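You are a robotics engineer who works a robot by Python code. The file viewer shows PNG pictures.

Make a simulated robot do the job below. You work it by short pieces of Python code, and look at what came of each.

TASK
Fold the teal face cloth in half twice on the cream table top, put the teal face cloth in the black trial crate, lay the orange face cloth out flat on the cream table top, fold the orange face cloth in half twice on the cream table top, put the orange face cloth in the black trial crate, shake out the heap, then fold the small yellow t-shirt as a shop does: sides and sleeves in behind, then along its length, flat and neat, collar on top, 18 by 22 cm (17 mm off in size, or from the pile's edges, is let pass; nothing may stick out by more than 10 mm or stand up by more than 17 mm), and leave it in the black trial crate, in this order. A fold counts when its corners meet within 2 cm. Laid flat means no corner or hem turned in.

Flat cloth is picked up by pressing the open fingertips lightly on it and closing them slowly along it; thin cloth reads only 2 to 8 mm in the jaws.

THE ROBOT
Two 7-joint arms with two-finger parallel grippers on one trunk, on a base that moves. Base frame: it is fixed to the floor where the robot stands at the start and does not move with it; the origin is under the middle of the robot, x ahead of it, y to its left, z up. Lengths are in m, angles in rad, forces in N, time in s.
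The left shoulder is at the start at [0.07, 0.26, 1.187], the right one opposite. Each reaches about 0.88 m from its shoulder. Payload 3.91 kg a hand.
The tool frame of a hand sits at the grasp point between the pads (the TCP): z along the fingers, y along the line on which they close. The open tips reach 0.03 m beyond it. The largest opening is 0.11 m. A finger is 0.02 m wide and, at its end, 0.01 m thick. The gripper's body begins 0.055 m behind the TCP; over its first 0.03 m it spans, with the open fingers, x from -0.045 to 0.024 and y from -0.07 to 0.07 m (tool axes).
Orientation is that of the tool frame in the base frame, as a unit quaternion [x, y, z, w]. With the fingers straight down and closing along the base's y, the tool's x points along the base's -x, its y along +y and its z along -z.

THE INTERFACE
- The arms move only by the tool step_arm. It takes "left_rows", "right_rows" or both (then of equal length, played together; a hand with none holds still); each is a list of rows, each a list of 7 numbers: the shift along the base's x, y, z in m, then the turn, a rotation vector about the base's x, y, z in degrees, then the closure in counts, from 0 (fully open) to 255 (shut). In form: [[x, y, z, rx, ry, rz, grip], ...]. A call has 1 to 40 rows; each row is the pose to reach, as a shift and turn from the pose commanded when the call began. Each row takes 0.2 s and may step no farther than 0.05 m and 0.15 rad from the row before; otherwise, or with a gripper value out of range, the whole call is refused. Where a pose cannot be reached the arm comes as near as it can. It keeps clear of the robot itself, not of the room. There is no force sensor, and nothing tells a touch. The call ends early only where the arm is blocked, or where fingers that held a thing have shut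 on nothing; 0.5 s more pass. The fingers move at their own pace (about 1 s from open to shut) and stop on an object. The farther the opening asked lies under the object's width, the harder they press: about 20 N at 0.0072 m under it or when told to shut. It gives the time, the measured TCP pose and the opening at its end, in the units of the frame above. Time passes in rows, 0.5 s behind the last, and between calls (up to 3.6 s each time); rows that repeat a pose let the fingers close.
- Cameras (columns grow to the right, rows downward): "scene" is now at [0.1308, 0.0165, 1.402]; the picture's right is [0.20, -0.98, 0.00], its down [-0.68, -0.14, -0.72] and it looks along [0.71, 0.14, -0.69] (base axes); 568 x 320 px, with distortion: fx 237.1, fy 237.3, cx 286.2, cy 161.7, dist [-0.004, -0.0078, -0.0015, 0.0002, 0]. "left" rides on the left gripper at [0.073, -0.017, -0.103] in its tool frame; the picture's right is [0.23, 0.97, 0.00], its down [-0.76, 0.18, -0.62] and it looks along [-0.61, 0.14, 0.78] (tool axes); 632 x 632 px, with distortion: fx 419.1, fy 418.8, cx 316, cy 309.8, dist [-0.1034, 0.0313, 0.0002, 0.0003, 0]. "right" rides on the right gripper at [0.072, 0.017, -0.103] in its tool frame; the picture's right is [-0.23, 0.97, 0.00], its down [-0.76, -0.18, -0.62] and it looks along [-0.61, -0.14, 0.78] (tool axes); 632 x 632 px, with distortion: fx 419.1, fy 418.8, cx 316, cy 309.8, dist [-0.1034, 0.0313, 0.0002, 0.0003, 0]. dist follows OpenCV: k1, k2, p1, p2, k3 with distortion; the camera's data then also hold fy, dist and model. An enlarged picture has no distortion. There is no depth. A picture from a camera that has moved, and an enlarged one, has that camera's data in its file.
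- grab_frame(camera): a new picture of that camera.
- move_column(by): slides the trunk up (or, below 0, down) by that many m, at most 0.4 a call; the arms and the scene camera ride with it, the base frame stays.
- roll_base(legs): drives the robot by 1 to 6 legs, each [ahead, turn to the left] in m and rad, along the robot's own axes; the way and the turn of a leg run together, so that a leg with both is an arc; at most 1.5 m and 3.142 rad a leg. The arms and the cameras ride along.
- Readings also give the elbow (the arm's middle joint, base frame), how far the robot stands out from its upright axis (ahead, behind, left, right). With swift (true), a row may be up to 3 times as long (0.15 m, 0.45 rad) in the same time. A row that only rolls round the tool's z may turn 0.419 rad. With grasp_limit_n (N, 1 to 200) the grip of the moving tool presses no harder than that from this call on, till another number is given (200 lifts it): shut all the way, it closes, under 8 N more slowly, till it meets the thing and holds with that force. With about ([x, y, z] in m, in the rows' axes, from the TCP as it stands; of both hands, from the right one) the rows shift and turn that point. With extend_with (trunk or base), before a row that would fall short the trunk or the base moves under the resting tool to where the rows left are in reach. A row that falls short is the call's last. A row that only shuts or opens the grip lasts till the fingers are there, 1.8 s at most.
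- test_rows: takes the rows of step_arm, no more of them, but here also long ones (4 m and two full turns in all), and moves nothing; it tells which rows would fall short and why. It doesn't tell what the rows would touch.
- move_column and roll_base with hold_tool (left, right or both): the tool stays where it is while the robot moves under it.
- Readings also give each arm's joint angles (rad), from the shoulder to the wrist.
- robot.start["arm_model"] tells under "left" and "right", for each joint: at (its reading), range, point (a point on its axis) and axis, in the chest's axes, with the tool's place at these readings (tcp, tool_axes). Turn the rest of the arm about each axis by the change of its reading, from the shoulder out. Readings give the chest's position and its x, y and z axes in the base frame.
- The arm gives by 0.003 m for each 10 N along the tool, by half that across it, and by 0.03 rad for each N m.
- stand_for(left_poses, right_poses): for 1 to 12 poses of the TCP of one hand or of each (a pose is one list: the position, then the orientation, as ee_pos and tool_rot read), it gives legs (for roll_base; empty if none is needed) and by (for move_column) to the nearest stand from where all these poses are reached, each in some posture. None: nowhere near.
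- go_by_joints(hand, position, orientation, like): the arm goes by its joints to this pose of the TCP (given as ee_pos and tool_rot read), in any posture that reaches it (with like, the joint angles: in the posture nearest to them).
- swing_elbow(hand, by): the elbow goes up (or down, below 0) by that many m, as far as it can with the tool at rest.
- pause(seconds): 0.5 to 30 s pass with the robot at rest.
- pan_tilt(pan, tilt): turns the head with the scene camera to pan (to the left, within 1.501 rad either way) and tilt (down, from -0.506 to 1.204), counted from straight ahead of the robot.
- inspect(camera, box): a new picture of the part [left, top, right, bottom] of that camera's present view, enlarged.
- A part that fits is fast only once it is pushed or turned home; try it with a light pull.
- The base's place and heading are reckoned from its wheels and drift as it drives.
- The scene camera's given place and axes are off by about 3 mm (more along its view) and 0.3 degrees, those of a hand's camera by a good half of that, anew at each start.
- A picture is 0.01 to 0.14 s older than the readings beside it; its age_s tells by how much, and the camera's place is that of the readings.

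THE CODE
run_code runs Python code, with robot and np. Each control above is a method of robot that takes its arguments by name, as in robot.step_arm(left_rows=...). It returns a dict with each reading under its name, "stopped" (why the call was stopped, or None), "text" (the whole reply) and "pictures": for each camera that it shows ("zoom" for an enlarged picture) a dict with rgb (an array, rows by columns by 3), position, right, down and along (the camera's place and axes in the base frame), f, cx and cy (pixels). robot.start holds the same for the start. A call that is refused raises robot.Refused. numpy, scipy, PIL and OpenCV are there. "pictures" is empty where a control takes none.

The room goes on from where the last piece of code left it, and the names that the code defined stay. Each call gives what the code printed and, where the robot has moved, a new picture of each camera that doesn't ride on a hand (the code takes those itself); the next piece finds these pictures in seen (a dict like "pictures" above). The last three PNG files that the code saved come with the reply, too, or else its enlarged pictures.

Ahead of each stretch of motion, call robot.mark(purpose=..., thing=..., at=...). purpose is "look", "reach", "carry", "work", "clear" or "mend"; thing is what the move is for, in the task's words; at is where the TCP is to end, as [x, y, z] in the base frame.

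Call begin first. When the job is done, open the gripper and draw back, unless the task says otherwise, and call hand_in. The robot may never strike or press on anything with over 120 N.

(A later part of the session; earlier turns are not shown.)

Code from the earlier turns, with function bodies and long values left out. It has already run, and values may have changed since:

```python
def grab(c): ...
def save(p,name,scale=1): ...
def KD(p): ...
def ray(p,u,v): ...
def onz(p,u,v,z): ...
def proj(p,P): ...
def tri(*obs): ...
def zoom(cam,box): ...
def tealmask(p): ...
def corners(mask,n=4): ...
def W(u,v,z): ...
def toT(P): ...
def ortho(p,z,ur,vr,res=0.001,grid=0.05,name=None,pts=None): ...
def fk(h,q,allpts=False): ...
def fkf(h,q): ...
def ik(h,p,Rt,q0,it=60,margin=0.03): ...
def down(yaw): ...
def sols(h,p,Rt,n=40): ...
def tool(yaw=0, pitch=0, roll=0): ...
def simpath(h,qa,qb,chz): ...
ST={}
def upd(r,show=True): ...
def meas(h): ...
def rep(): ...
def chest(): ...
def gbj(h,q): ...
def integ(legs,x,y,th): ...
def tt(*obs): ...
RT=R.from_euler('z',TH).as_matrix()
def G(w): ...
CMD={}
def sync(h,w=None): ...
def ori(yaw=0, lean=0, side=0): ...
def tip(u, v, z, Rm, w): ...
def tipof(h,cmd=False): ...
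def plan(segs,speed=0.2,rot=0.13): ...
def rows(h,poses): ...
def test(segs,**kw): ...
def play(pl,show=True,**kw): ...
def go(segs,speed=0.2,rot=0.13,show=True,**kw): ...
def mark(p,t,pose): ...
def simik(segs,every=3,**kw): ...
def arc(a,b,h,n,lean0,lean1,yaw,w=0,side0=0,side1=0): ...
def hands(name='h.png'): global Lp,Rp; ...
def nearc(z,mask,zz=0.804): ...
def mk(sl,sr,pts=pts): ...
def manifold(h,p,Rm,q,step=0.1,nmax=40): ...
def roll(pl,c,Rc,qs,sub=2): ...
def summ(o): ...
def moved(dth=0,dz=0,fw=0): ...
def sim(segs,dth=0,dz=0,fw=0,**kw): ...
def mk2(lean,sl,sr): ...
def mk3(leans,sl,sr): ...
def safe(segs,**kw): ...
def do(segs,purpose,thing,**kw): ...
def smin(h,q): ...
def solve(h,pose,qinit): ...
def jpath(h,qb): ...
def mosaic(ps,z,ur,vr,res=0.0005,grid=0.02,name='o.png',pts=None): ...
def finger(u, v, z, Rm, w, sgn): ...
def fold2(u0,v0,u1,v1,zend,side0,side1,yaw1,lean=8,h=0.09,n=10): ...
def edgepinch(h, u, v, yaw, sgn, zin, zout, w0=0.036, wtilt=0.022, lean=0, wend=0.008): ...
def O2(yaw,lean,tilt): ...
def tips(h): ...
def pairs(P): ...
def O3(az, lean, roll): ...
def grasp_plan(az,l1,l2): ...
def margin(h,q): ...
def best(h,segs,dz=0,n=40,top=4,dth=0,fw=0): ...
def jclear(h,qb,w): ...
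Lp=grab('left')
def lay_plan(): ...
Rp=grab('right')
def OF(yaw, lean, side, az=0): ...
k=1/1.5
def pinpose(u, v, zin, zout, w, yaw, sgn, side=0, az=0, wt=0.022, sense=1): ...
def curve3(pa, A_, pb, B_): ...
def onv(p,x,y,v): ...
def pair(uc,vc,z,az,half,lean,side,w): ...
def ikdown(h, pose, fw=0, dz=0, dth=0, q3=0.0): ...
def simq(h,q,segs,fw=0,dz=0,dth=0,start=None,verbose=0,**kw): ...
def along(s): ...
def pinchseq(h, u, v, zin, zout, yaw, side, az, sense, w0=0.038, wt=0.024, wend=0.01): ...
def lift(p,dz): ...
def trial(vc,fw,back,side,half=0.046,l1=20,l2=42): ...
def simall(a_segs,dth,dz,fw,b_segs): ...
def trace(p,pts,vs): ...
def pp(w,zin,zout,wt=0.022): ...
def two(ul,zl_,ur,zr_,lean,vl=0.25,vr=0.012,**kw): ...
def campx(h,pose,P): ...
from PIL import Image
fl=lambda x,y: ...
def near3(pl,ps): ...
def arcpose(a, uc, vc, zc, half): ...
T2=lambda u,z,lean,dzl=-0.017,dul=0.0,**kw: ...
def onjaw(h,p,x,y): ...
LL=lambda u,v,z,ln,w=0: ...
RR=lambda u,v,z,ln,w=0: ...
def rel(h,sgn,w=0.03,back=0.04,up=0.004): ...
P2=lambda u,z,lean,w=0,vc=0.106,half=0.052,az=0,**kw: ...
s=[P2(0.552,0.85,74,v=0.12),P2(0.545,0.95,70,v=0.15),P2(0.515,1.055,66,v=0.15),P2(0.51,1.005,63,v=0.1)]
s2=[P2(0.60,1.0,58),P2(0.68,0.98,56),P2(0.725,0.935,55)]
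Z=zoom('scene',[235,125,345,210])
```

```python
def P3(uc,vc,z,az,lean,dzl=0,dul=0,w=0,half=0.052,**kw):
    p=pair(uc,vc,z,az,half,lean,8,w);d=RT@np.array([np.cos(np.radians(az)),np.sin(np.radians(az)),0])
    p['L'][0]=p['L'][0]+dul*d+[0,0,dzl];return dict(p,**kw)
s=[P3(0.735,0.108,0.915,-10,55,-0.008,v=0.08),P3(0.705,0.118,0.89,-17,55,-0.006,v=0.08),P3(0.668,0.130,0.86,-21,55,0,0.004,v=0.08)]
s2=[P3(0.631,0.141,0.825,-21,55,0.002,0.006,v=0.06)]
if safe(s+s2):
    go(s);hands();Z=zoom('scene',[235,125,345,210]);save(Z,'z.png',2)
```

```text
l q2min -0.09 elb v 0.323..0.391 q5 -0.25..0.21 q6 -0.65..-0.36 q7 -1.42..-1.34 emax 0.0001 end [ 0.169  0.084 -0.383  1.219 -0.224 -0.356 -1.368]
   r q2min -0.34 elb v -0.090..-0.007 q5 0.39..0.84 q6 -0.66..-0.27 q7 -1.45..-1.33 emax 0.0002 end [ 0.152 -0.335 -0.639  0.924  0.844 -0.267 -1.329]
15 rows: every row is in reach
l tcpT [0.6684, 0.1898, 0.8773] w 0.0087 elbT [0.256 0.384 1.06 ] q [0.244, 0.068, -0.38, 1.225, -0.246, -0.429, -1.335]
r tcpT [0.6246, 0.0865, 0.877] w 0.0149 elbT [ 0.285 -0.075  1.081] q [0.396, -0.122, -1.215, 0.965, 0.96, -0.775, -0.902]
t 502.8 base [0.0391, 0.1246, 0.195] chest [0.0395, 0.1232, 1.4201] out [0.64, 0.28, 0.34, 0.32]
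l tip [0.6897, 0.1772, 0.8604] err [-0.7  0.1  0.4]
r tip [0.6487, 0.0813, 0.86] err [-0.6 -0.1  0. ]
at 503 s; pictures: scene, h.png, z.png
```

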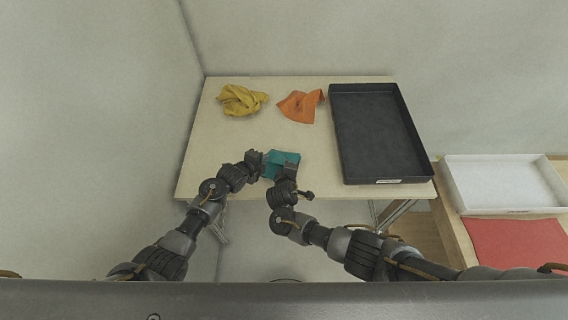

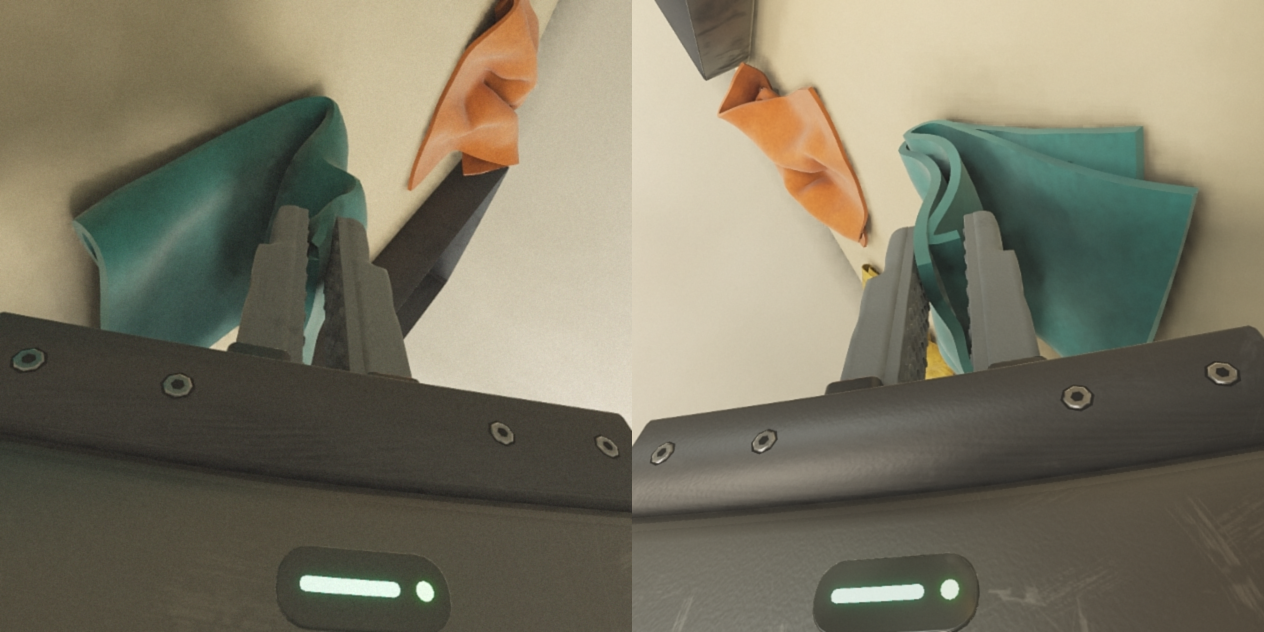

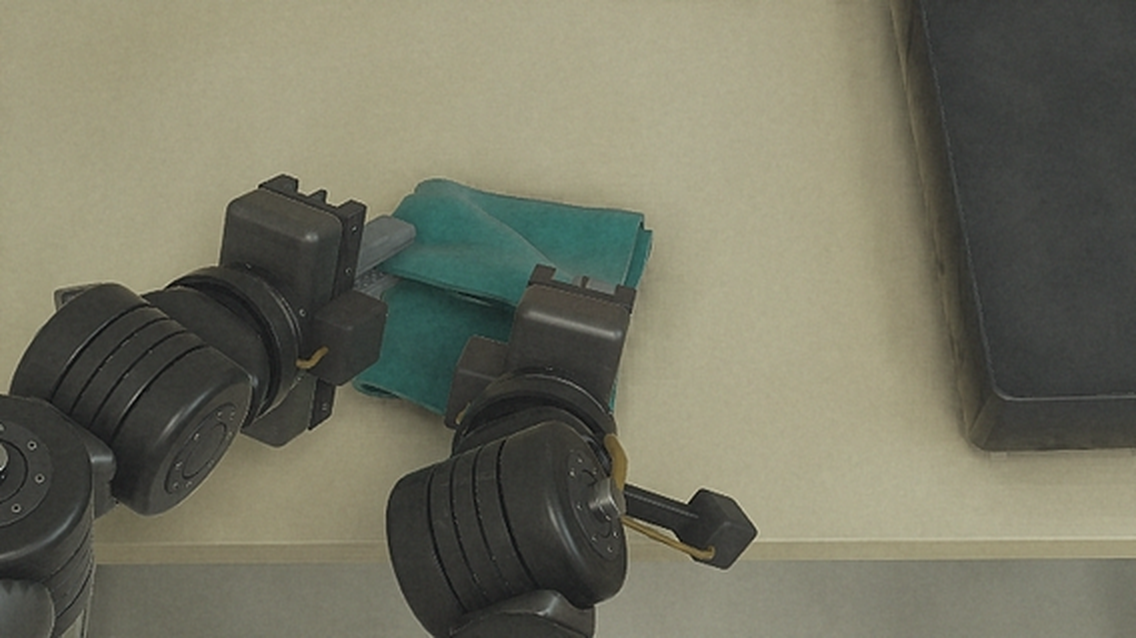

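```python
print("T'",toT(onz(Rp,507,131,0.8037)),"B'",[toT(onz(Rp,562,192,z)) for z in (0.8045,0.808,0.812)])
print('tube',tt((Lp,74,221),(Z,354/2,384/2)))
print('fold R T',tt((Rp,268,150),(Z,643/2,213/2)),'fold L',toT(onz(Lp,330,98,0.812)))
ZR=zoom('right',[250,80,590,420]);ZL=zoom('left',[50,70,390,410])
Image.fromarray(np.hstack([ZL['rgb'],ZR['rgb']])).save('z.png')
```

```text
T' [0.607 0.07  0.804] B' [array([0.592, 0.091, 0.804]), array([0.59 , 0.089, 0.808]), array([0.587, 0.087, 0.812])]
tube (array([0.636, 0.202, 0.807]), array([0.001, 0.001]))
fold R T (array([0.727, 0.049, 0.83 ]), array([0.001, 0.001])) fold L [0.76  0.174 0.812]
at 503 s; pictures: z.png
```

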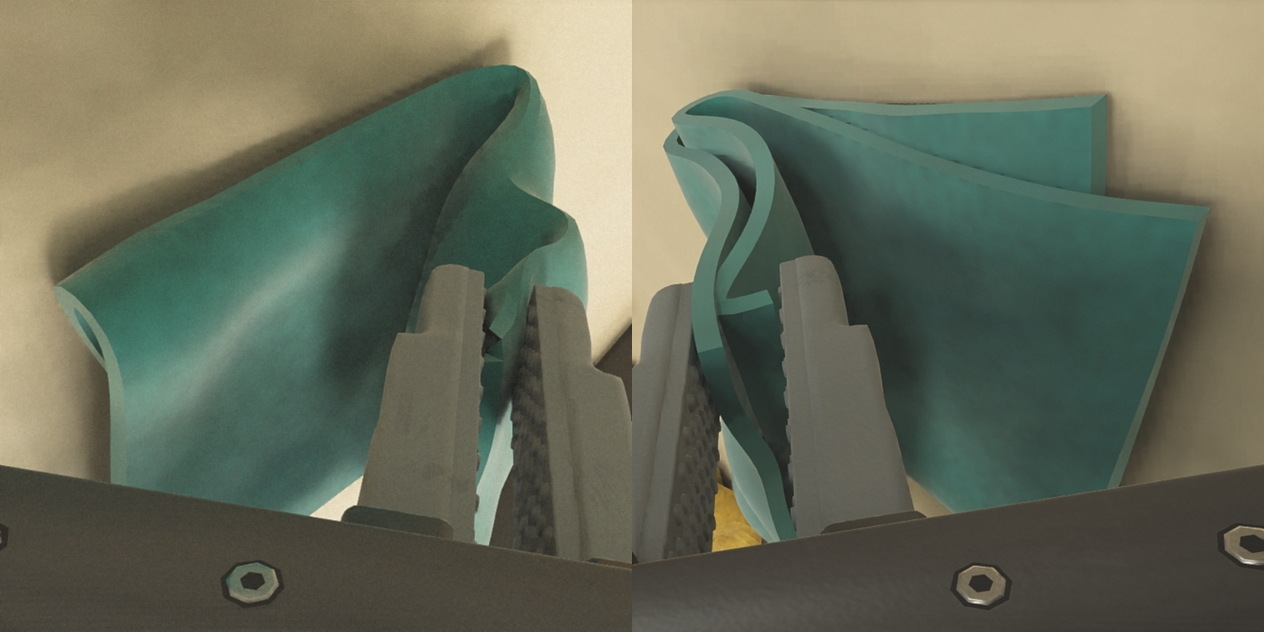

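```python
s2=[P3(0.645,0.137,0.838,-21,55,0.002,0.005,v=0.06),P3(0.631,0.141,0.824,-21,55,0.001,0.006,v=0.05)]
if safe(s2):
    go(s2);hands();Z=zoom('scene',[235,135,335,210]);save(Z,'z.png',2)
```

```text
l q2min 0.07 elb v 0.386..0.392 q5 -0.24..-0.22 q6 -0.42..-0.35 q7 -1.36..-1.34 emax 0.0001 end [ 0.173  0.086 -0.39   1.209 -0.22  -0.349 -1.364]
   r q2min -0.16 elb v -0.075..-0.060 q5 0.95..0.97 q6 -0.76..-0.69 q7 -0.89..-0.83 emax 0.0002 end [ 0.333 -0.16  -1.248  0.863  0.968 -0.688 -0.83 ]
6 rows: every row is in reach
l tcpT [0.633, 0.1997, 0.8425] w 0.0087 elbT [0.228 0.392 1.052] q [0.169, 0.087, -0.394, 1.215, -0.215, -0.342, -1.36]
r tcpT [0.5876, 0.0975, 0.8414] w 0.0149 elbT [ 0.283 -0.074  1.08 ] q [0.412, -0.122, -1.459, 0.859, 0.962, -0.85, -0.646]
t 504.8 base [0.0391, 0.1246, 0.195] chest [0.0392, 0.1231, 1.4197] out [0.6, 0.28, 0.35, 0.32]
l tip [0.6543, 0.187, 0.8256] err [-1.  -0.4  0.6]
r tip [0.6119, 0.0924, 0.8244] err [-0.5 -0.   0.4]
at 505 s; pictures: scene, h.png, z.png
```

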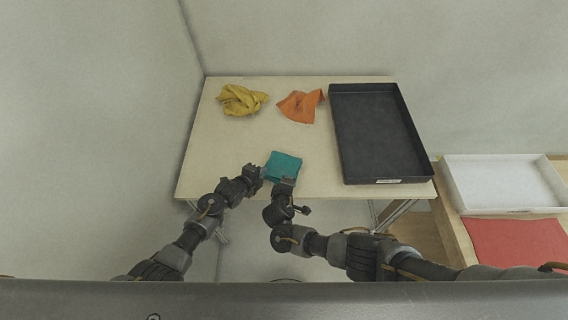

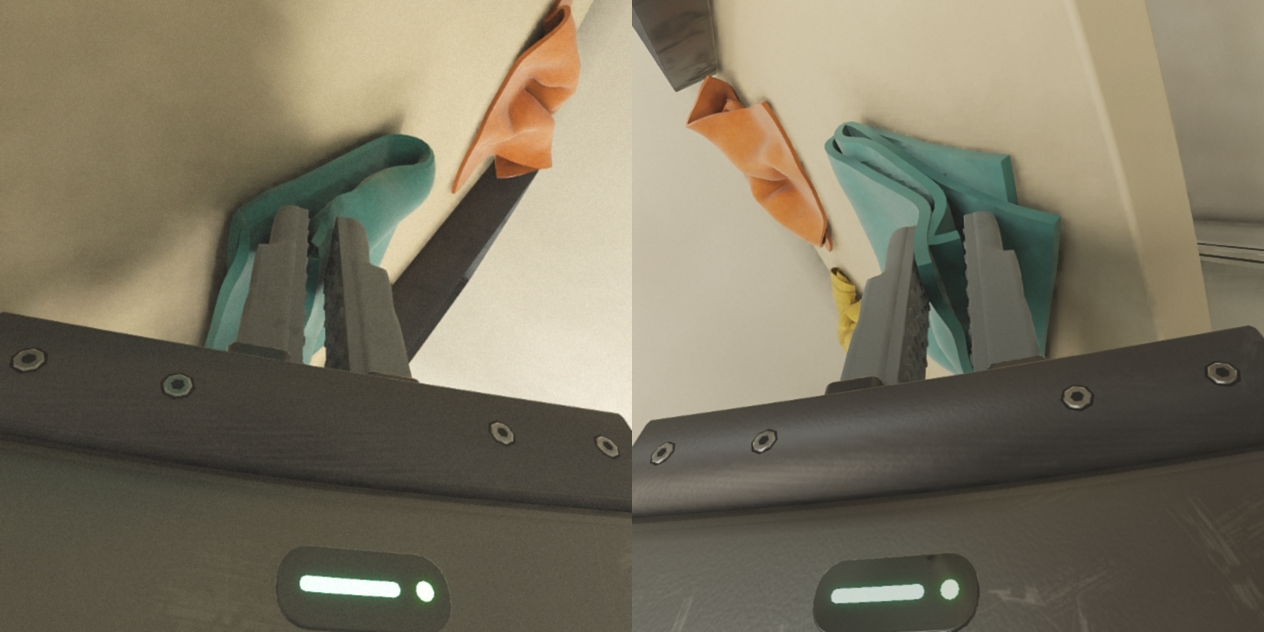

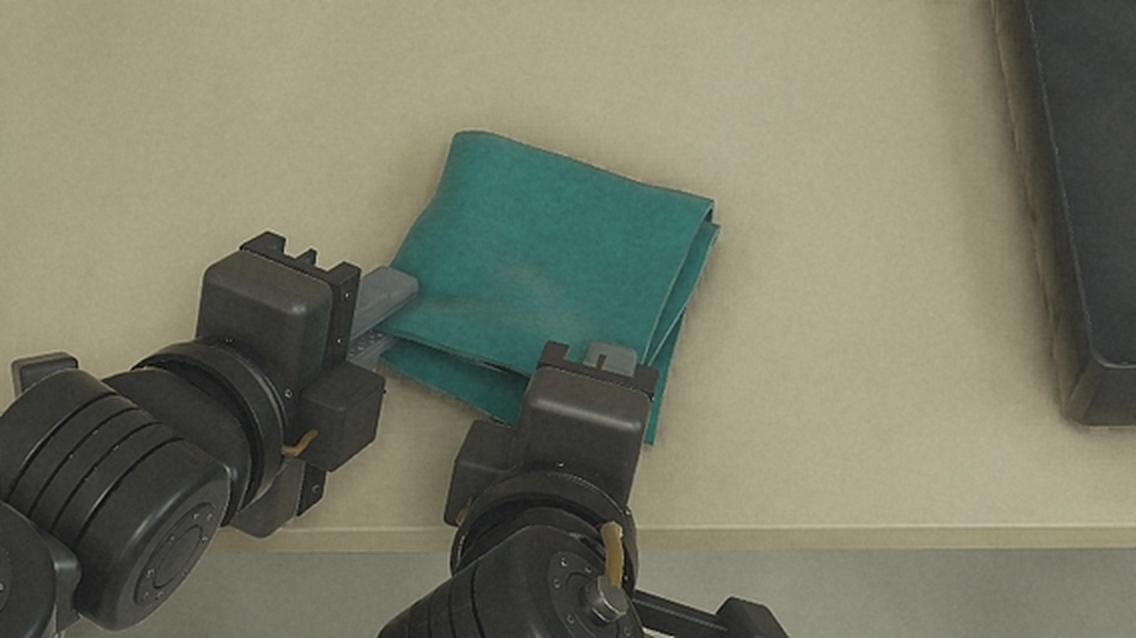

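```python
Rp0,Lp0=Rp,Lp
go([P3(0.631,0.141,0.819,-21,55,-0.001,0.006,v=0.03)])
go([P3(0.617,0.134,0.819,-17,55,-0.001,0.006,v=0.03)]);hands();Z=zoom('scene',[235,135,335,210]);save(Z,'z.png',2)
```

```text
l tcpT [0.633, 0.1996, 0.8357] w 0.0084 elbT [0.23  0.391 1.052] q [0.175, 0.084, -0.396, 1.182, -0.211, -0.316, -1.365]
r tcpT [0.5871, 0.098, 0.8372] w 0.0146 elbT [ 0.286 -0.073  1.082] q [0.422, -0.122, -1.496, 0.84, 0.942, -0.862, -0.592]
t 505.7 base [0.0391, 0.1246, 0.195] chest [0.039, 0.1228, 1.4197] out [0.6, 0.28, 0.35, 0.32]
l tip [0.6543, 0.1869, 0.8188] err [-0.9 -0.5  0.8]
r tip [0.6114, 0.093, 0.8203] err [-1.   0.6  1.3]
l tcpT [0.6147, 0.1929, 0.8361] w 0.0084 elbT [0.206 0.379 1.046] q [0.108, 0.054, -0.407, 1.255, -0.105, -0.358, -1.388]
r tcpT [0.577, 0.0883, 0.8373] w 0.0149 elbT [ 0.283 -0.105  1.075] q [0.41, -0.038, -1.52, 0.972, 0.942, -0.853, -0.641]
t 506.9 base [0.0391, 0.1246, 0.195] chest [0.039, 0.1226, 1.4196] out [0.58, 0.28, 0.34, 0.32]
l tip [0.6368, 0.1818, 0.8192] err [-1.1 -0.2  1.2]
r tip [0.6016, 0.085, 0.8204] err [-0.2  0.7  1.4]
at 507 s; pictures: scene, h.png, z.png
```

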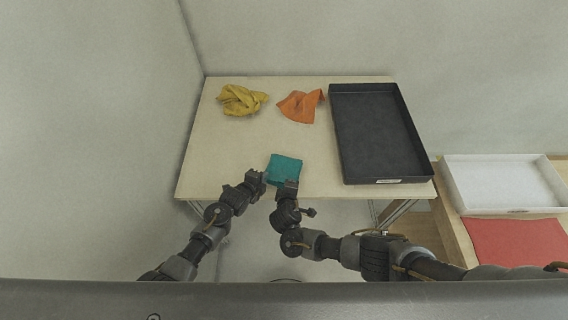

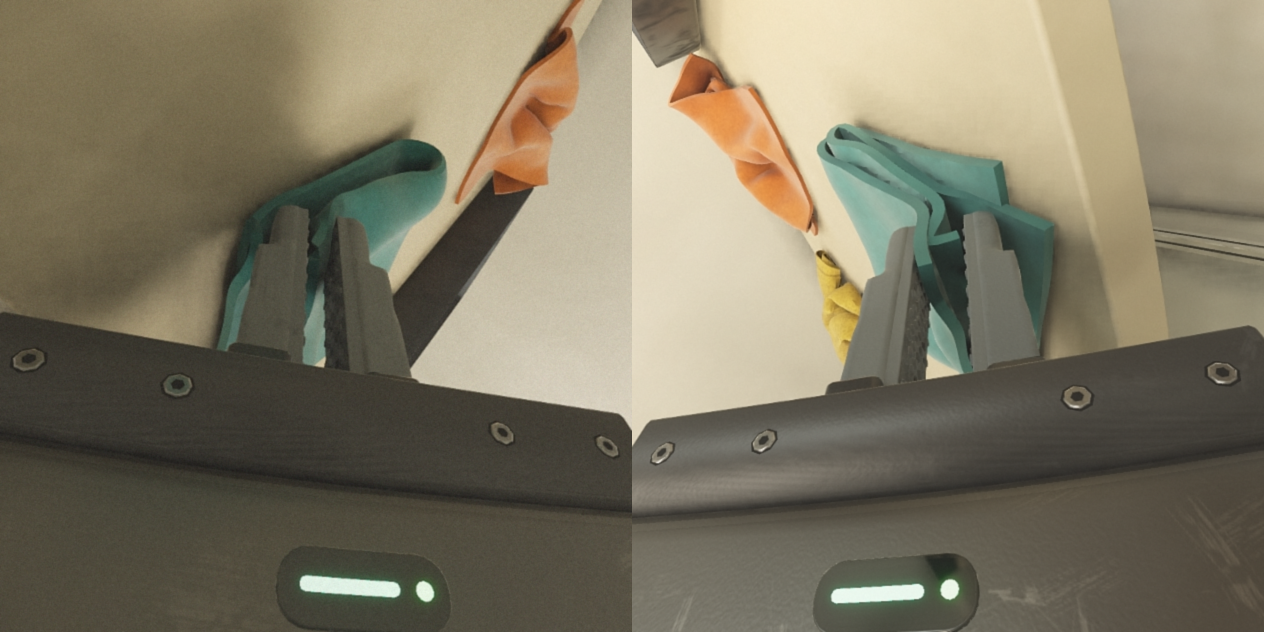

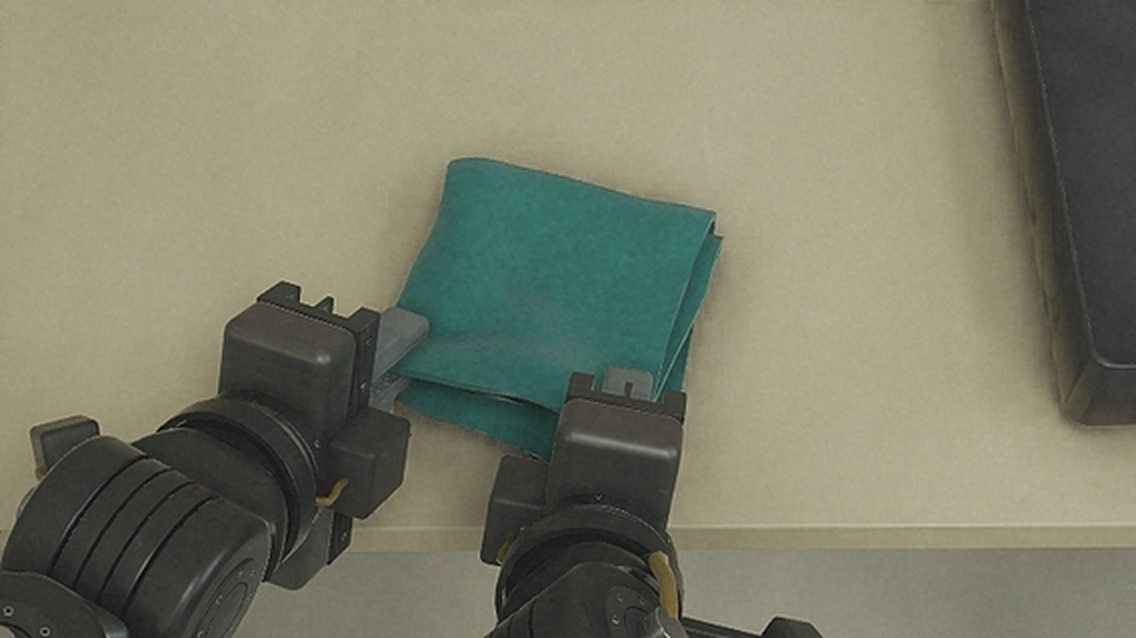

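```python
print("T'",toT(onz(Rp,1002-632,161,0.8003)),"B'",[toT(onz(Rp,1053-632,224,z)) for z in (0.801,0.804,0.808)])
print("before T'",toT(onz(Rp0,1011-632,155,0.8003)),"B'",[toT(onz(Rp0,1061-632,215,z)) for z in (0.801,0.804,0.808)])
print('edge',toT(onz(Rp,1090-632,230,0.8003)),toT(onz(Rp,1050-632,30,0.8003)))
ZR=zoom('right',[260,130,440,310]);ZL=zoom('left',[210,150,390,330])
Image.fromarray(np.hstack([ZL['rgb'],ZR['rgb']])).save('z.png')
```

```text
T' [0.583 0.064 0.8  ] B' [array([0.567, 0.085, 0.801]), array([0.564, 0.082, 0.804]), array([0.558, 0.08 , 0.808])]
before T' [0.592 0.073 0.8  ] B' [array([0.578, 0.094, 0.801]), array([0.574, 0.092, 0.804]), array([0.569, 0.09 , 0.808])]
edge [0.553 0.085 0.8  ] [0.549 0.034 0.8  ]
at 507 s; pictures: z.png
```

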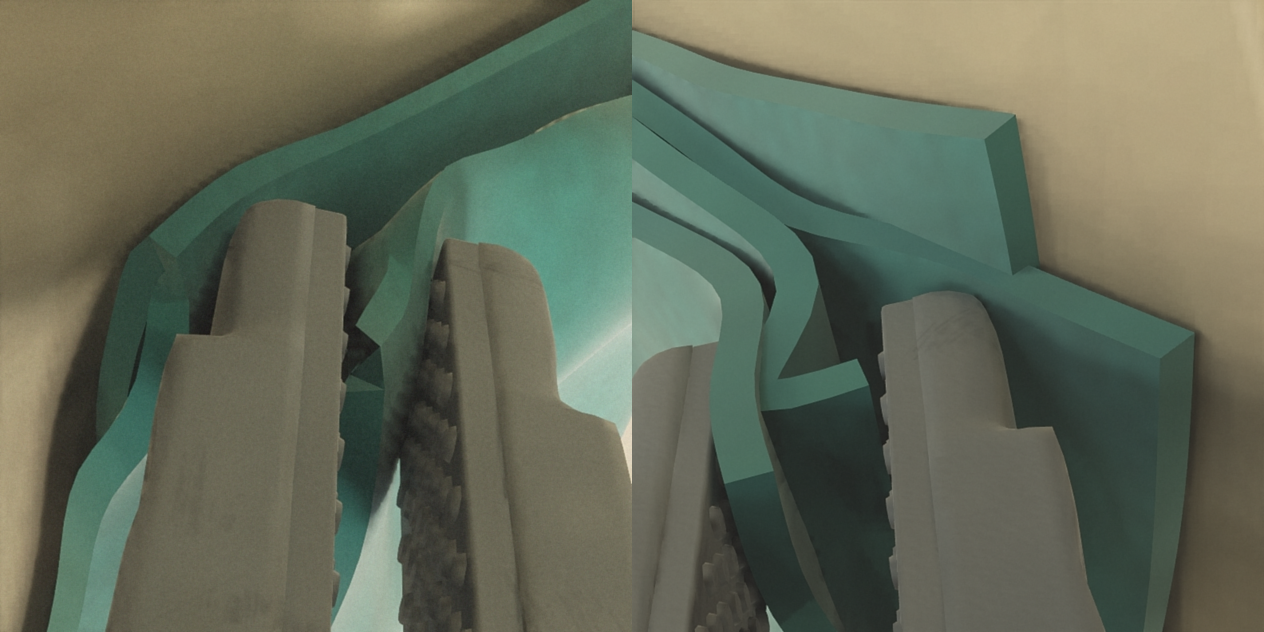

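```python
import re
t=robot.start['text'];i=t.find('column');print([m for m in re.findall(r'[^.]*(?:trunk|column)[^.]*\.',t)][:6])
sA=[P3(0.63,0.125,0.85,-12,58,0,0.003),P3(0.68,0.108,0.93,-3,62,-0.006),P3(0.70,0.106,1.0,0,68,-0.01),P3(0.70,0.106,1.075,0,72,-0.012)]
sB=[P3(0.84,0.106,1.06,0,72,-0.012),P3(0.77,0.106,1.03,0,72,-0.012),P3(0.70,0.106,0.985,0,72,-0.012),P3(0.635,0.106,0.93,0,70,-0.012),
    P3(0.66,0.106,0.915,0,45,-0.008),P3(0.70,0.106,0.88,0,20,-0.005),P3(0.745,0.106,0.83,0,0,0)]
def simride(sA,fw,sB,dz=0):
    c0,R0_=chest();qs={h:np.array(ST[h+'_joint angles']) for h in CMD};sv=dict(CMD)
    if sA:
        pl=plan(sA);o=roll(pl,c0,R0_,qs);summ(o)
        for h in pl: qs[h]=o[h][-1][0];CMD[h]=list(pl[h][-1])
    sh=fw*R0_[:,0]+[0,0,dz]
    for h in CMD: CMD[h]=[CMD[h][0]+sh,CMD[h][1],CMD[h][2]]
    print('fw',fw,'dz',dz);o=roll(plan(sB),c0+sh,R0_,qs);summ(o);CMD.update(sv);return o
for fw in (0.12,0.16): o=simride(sA,fw,sB)
```

```text
['507]\ntrunk travel left (down, up): [-0.']
   l q2min -0.14 elb v 0.302..0.363 q5 0.02..0.46 q6 -0.62..-0.40 q7 -1.74..-1.43 emax 0.0001 end [ 0.155 -0.144 -0.495  1.721  0.463 -0.617 -1.739]
   r q2min 0.06 elb v -0.239..-0.143 q5 0.75..0.96 q6 -0.97..-0.85 q7 -1.01..-0.71 emax 0.0001 end [ 0.739  0.313 -1.518  1.704  0.96  -0.966 -1.008]
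fw 0.12 dz 0
   l q2min -0.33 elb v 0.243..0.336 q5 0.41..0.71 q6 -1.40..-0.19 q7 -1.89..-1.67 emax 0.0001 end [ 0.515 -0.328 -0.099  0.881  0.536 -1.379 -1.841]
   r q2min -0.18 elb v -0.252..-0.078 q5 -0.41..1.44 q6 -1.43..-0.64 q7 -1.25..-0.70 emax 0.0003 end [ 0.525 -0.184 -0.17   0.897 -0.393 -1.402 -0.953]
   l q2min -0.14 elb v 0.302..0.363 q5 0.02..0.46 q6 -0.62..-0.40 q7 -1.74..-1.43 emax 0.0001 end [ 0.155 -0.144 -0.495  1.721  0.463 -0.617 -1.739]
   r q2min 0.06 elb v -0.239..-0.143 q5 0.75..0.96 q6 -0.97..-0.85 q7 -1.01..-0.71 emax 0.0001 end [ 0.739  0.313 -1.518  1.704  0.96  -0.966 -1.008]
fw 0.16 dz 0
   l q2min -0.33 elb v 0.240..0.343 q5 0.47..0.92 q6 -1.44..-0.14 q7 -2.05..-1.69 emax 0.0002 end [ 0.396 -0.329 -0.195  1.06   0.756 -1.445 -2.005]
   r q2min -0.22 elb v -0.241..-0.065 q5 -0.09..1.44 q6 -1.51..-0.52 q7 -1.40..-0.96 emax 0.0002 end [ 0.36  -0.217 -0.196  1.146 -0.086 -1.51  -1.236]
at 507 s; pictures: none, as the robot has not moved
```

```python
print([k_ for k_ in ST.keys()]);print([(k_,ST[k_]) for k_ in ST if 'trunk' in k_])
```

```text
['time_s', 'left_ee_pos', 'left_tool_rot', 'left_gripper_width', 'left_joint angles', 'left_elbow', 'right_ee_pos', 'right_tool_rot', 'right_gripper_width', 'right_joint angles', 'right_elbow', 'trunk travel left (down, up)', 'robot x, y, heading', 'stands out', 'chest position', 'chest axes', 'head pan, tilt', "left joints allow a turn about the tool's z of", "right joints allow a turn about the tool's z of", 'right hand out of reach, approached as far as the arm can', 'stopped in row 5 (left hand)', 'stopped in leg 1']
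[('trunk travel left (down, up)', [-0.93, 0.01])]
at 507 s; pictures: none, as the robot has not moved
```

```python
sA=[P3(0.625,0.128,0.845,-13,57,0,0.003,v=0.08),P3(0.67,0.11,0.92,-4,62,-0.006,v=0.15),P3(0.69,0.106,1.0,0,68,-0.01,v=0.15),P3(0.69,0.106,1.085,0,72,-0.012,v=0.12)]
if safe(sA):
    robot.mark(purpose='mend',thing='teal face cloth',at=list(map(float,sA[-1]['R'][0])))
    go(sA,show=False)
    r=robot.roll_base(legs=[[0.14,0]]);upd(r,False);sync('left');sync('right');rep();print(tipof('left'),tipof('right'))
    hands();Z=zoom('scene',[215,95,365,215]);save(Z,'z.png',2)
```

```text
l q2min -0.15 elb v 0.298..0.374 q5 -0.06..0.49 q6 -0.65..-0.38 q7 -1.78..-1.40 emax 0.0000 end [ 0.136 -0.152 -0.503  1.775  0.49  -0.645 -1.781]
   r q2min 0.01 elb v -0.238..-0.122 q5 0.81..1.04 q6 -0.99..-0.85 q7 -1.08..-0.67 emax 0.0001 end [ 0.743  0.312 -1.536  1.754  1.041 -0.994 -1.084]
13 rows: every row is in reach
l tcpT [0.793, 0.159, 1.0845] w 0.0087 elbT [0.352 0.307 1.055] q [0.148, -0.122, -0.545, 1.777, 0.52, -0.654, -1.751]
r tcpT [0.7929, 0.0475, 1.0962] w 0.0149 elbT [ 0.514 -0.239  1.148] q [0.74, 0.309, -1.538, 1.756, 1.056, -0.997, -1.098]
t 511.7 base [0.1716, 0.1477, 0.191] chest [0.1682, 0.1476, 1.4206] out [0.63, 0.28, 0.32, 0.4]
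[0.821 0.155 1.075] [0.821 0.052 1.087]
at 513 s; pictures: scene, h.png, z.png
```

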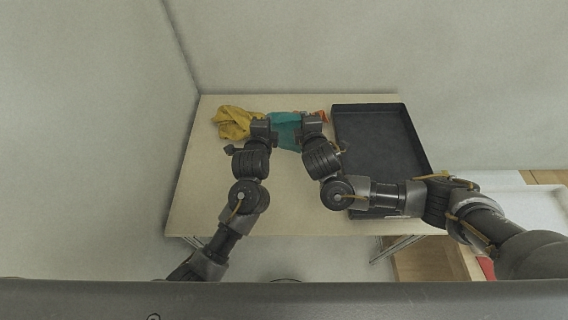

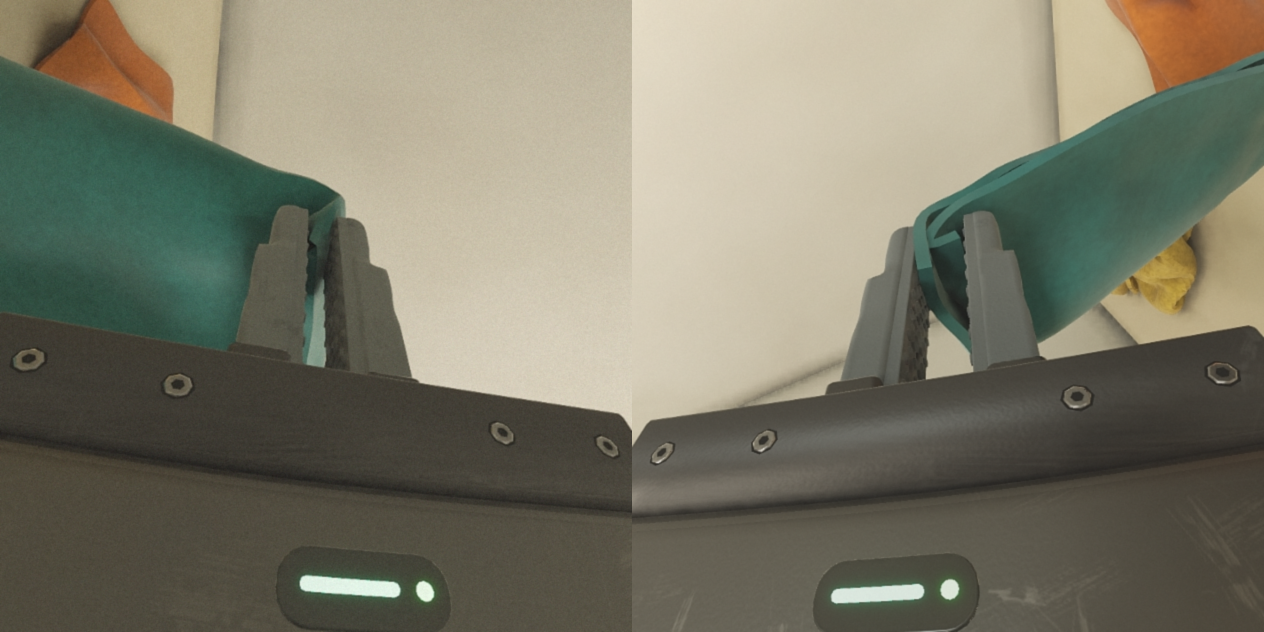

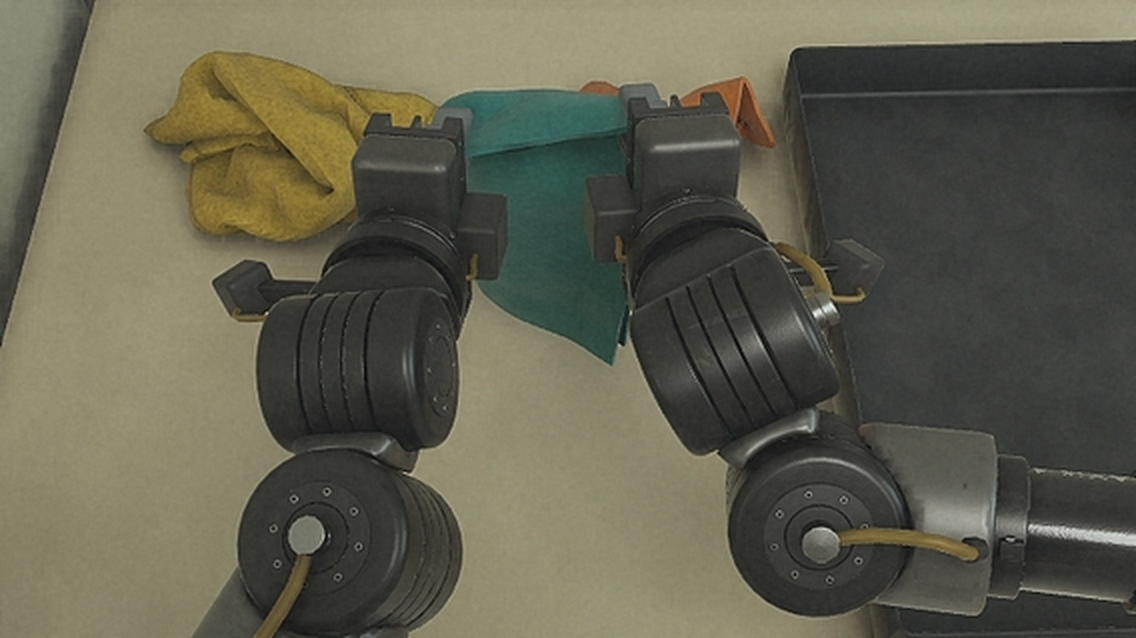

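```python
sB=[P3(0.835,0.106,1.062,0,74,-0.012,v=0.08),P3(0.78,0.106,1.04,0,74,-0.012,v=0.12),P3(0.72,0.106,1.015,0,74,-0.012,v=0.12),P3(0.685,0.106,0.99,0,74,-0.012,v=0.12)]
sC=[P3(0.635,0.106,0.93,0,72,-0.012),P3(0.66,0.106,0.915,0,45,-0.008),P3(0.70,0.106,0.88,0,20,-0.005),P3(0.745,0.106,0.83,0,0,0)]
if safe(sB+sC):
    robot.mark(purpose='work',thing='teal face cloth',at=list(map(float,sC[-1]['R'][0])))
    go(sB);hands();Z=zoom('scene',[235,115,345,200]);save(Z,'z.png',2)
```

```text
l q2min -0.32 elb v 0.245..0.347 q5 0.46..0.72 q6 -1.42..-0.13 q7 -1.87..-1.64 emax 0.0001 end [ 0.468 -0.319 -0.134  0.949  0.549 -1.409 -1.838]
   r q2min -0.20 elb v -0.247..-0.074 q5 -0.32..1.44 q6 -1.45..-0.56 q7 -1.35..-0.77 emax 0.0003 end [ 0.471 -0.197 -0.169  0.973 -0.313 -1.437 -1.033]
23 rows: every row is in reach
l tcpT [0.6589, 0.1615, 0.9842] w 0.0087 elbT [0.217 0.34  1.046] q [-0.208, -0.028, -0.663, 1.81, 0.557, -0.283, -1.709]
r tcpT [0.659, 0.0498, 0.9962] w 0.0149 elbT [ 0.352 -0.218  1.057] q [0.223, 0.258, -1.388, 1.794, 1.19, -0.534, -1.44]
t 519.4 base [0.1716, 0.1477, 0.191] chest [0.1718, 0.1482, 1.4206] out [0.5, 0.28, 0.33, 0.39]
l tip [0.6874, 0.1572, 0.9759] err [ 2.4 -0.8 -2.1]
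r tip [0.6875, 0.054, 0.9878] err [ 2.5  0.  -2.2]
at 520 s; pictures: scene, h.png, z.png
```

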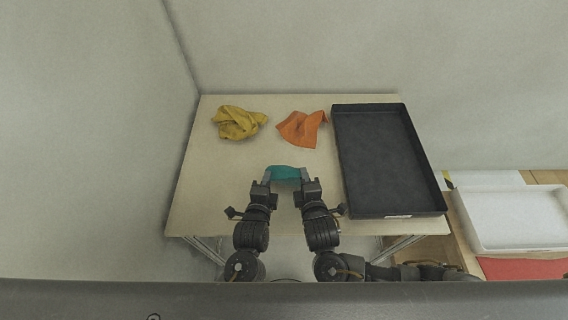

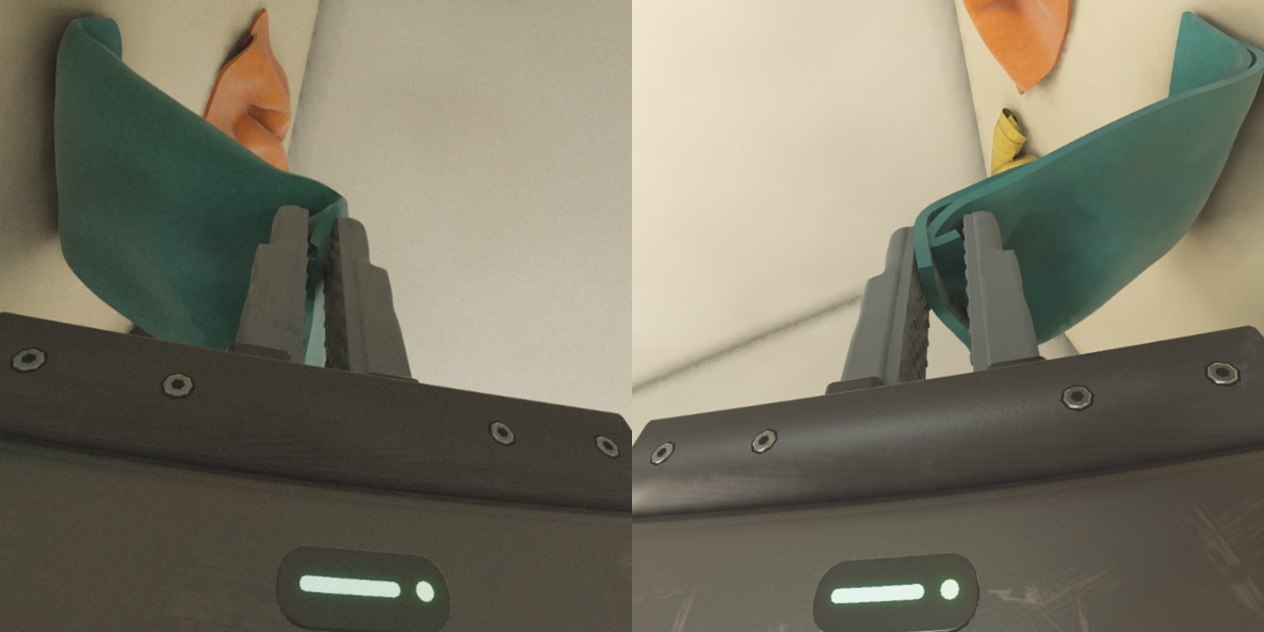

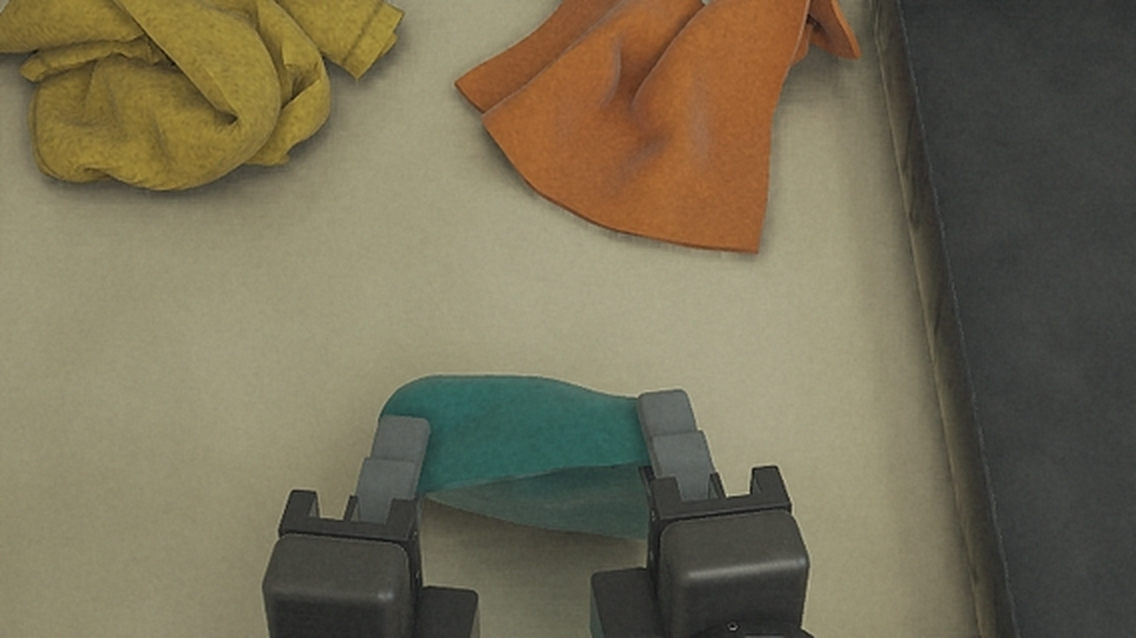

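```python
sync('left');sync('right')
print('T corner',toT(onz(Rp,1187-632,13,0.8075)),'tube',toT(onz(Lp,121,35,0.812)))
sC=[P3(0.655,0.106,0.96,0,74,-0.012,v=0.1),P3(0.625,0.106,0.928,0,72,-0.012,v=0.1)]
if safe(sC):
    go(sC);hands();Z=zoom('scene',[235,145,335,215]);save(Z,'z.png',2)
```

```text
T corner [0.785 0.038 0.807] tube [0.8   0.165 0.812]
   l q2min -0.02 elb v 0.343..0.350 q5 0.56..0.57 q6 -0.25..-0.11 q7 -1.70..-1.65 emax 0.0003 end [-0.325 -0.003 -0.692  1.712  0.567 -0.109 -1.647]
   r q2min 0.25 elb v -0.218..-0.216 q5 1.20..1.23 q6 -0.50..-0.40 q7 -1.43..-1.36 emax 0.0002 end [ 0.1    0.254 -1.45   1.685  1.226 -0.396 -1.355]
6 rows: every row is in reach
l tcpT [0.5954, 0.1626, 0.9253] w 0.0087 elbT [0.173 0.352 1.055] q [-0.326, 0.002, -0.693, 1.71, 0.564, -0.101, -1.641]
r tcpT [0.5961, 0.0506, 0.9377] w 0.0149 elbT [ 0.293 -0.213  1.047] q [0.061, 0.244, -1.389, 1.686, 1.18, -0.361, -1.375]
t 521.4 base [0.1716, 0.1477, 0.191] chest [0.1709, 0.1483, 1.4208] out [0.43, 0.28, 0.33, 0.39]
l tip [0.6237, 0.1583, 0.9163] err [-1.3  0.3  0.3]
r tip [0.6245, 0.0547, 0.9288] err [-0.5  0.7  0.8]
at 522 s; pictures: scene, h.png, z.png
```

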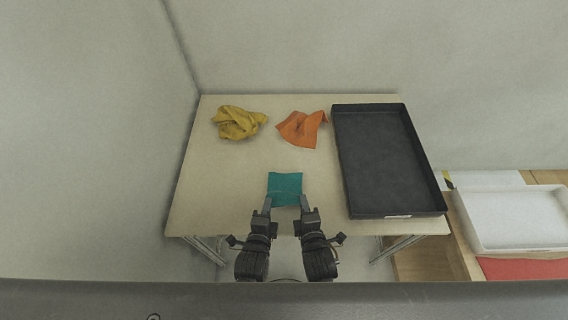

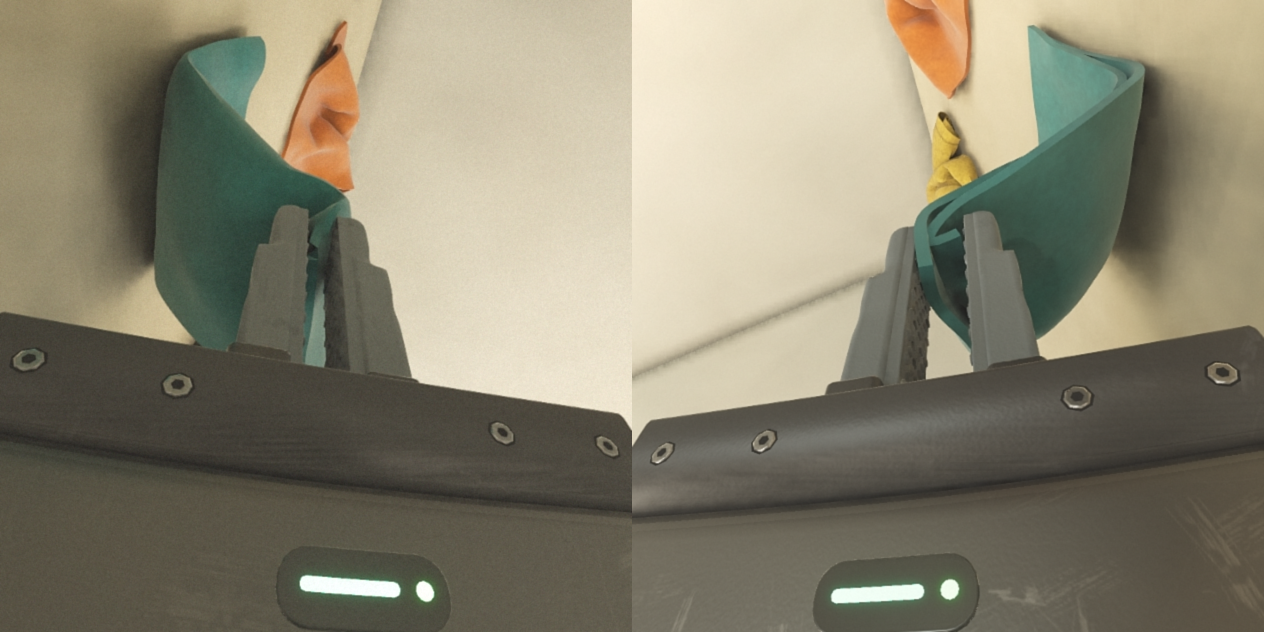

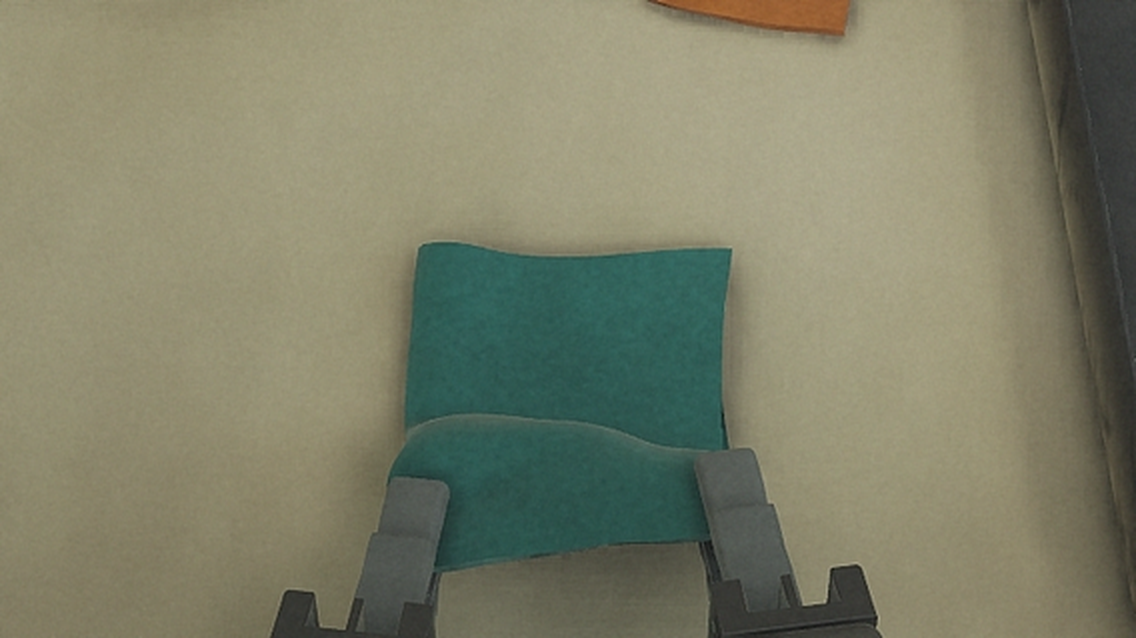

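```python
ZR=zoom('right',[380,0,520,140]);save(ZR,'z.png',1.5);Z2=zoom('scene',[290,165,312,185]);save(Z2,'z2.png',1.5)
print('T',tt((Rp,1029-632,26),(Z,732/2,248/2)),'tube',tt((Lp,260,37),(Z,420/2,246/2)))
```

```text
T (array([0.786, 0.036, 0.81 ]), array([0., 0.])) tube (array([0.788, 0.172, 0.813]), array([0.001, 0.001]))
at 522 s; pictures: z.png, z2.png
```

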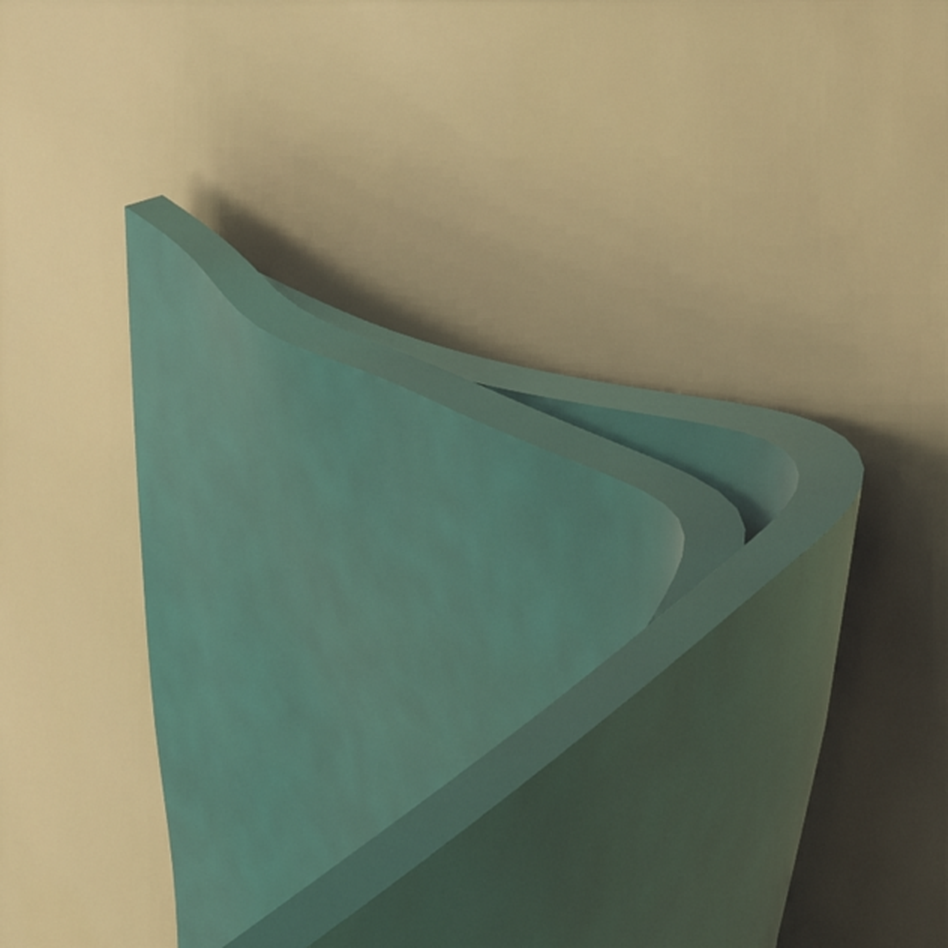

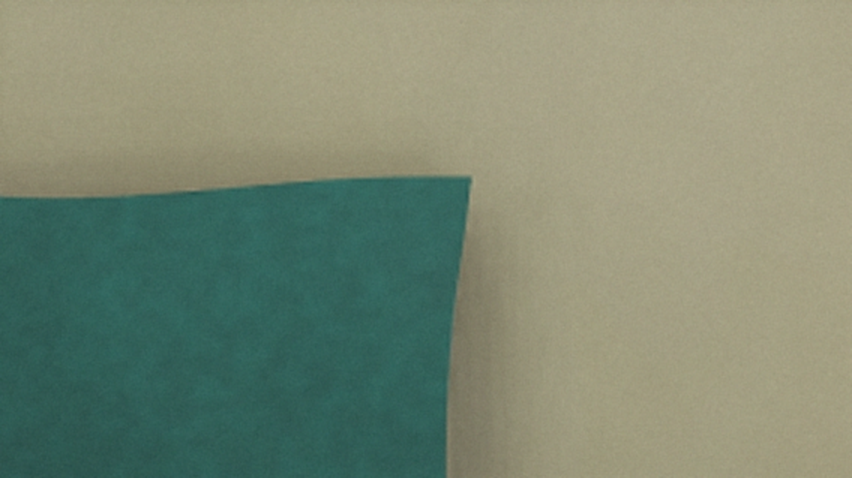

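```python
print('B edge(bottom)',[toT(onz(ZR,x*k,y*k,0.8005)).round(4).tolist() for x,y in ((700,398),(560,375),(450,348),(350,315),(262,272))])
print('T edge(top)',[toT(onz(ZR,x*k,y*k,z)).round(4).tolist() for x,y,z in ((600,470,0.8075),(450,402,0.8075),(340,358,0.8075),(260,325,0.8075),(200,262,0.809),(126,207,0.81))])
print('bend',toT(onz(ZR,850*k,450*k,0.808)))
```

```text
B edge(bottom) [[0.7047, 0.0436, 0.8005], [0.7244, 0.0451, 0.8005], [0.7421, 0.0457, 0.8005], [0.76, 0.0455, 0.8005], [0.7772, 0.0441, 0.8005]]
T edge(top) [[0.7079, 0.0475, 0.8075], [0.7308, 0.0462, 0.8075], [0.7499, 0.0456, 0.8075], [0.7652, 0.0451, 0.8075], [0.7743, 0.0404, 0.809], [0.7879, 0.0369, 0.81]]
bend [0.677 0.04  0.808]
at 522 s; pictures: none, as the robot has not moved
```

```python
sC=[P3(0.64,0.105,0.914,0,58,-0.010,v=0.1),P3(0.665,0.105,0.904,0,38,-0.008,v=0.1),P3(0.70,0.105,0.884,0,18,-0.006,-0.002,v=0.1),P3(0.735,0.105,0.853,0,3,-0.003,-0.005,v=0.08)]
sD=[P3(0.757,0.105,0.828,0,-4,0,-0.007,v=0.05)]
if safe(sC+sD):
    go(sC);hands();Z=zoom('scene',[235,145,335,215]);save(Z,'z.png',2)
```

```text
l q2min -0.33 elb v 0.242..0.343 q5 0.56..0.78 q6 -1.49..-0.29 q7 -1.90..-1.67 emax 0.0001 end [ 0.546 -0.331 -0.084  0.816  0.557 -1.414 -1.851]
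   r q2min -0.25 elb v -0.218..-0.056 q5 -0.02..1.13 q6 -1.53..-0.54 q7 -1.38..-1.11 emax 0.0002 end [ 0.546 -0.25  -0.117  0.83  -0.016 -1.447 -1.328]
16 rows: left hand would fall short: row 11 (row 11: the arm would meet the robot's body; short by 0.012 m and 0.07 rad; another posture of the arm reaches the last pose; with extend_with the robot looks for a place from which the rows are in reach)
right hand would fall short: row 10 (row 10: the arm would meet the robot's body; short by 0.006 m and 0.035 rad; another posture of the arm reaches the last pose; with extend_with the robot looks for a place from which the rows are in reach)
at 522 s; pictures: scene
```

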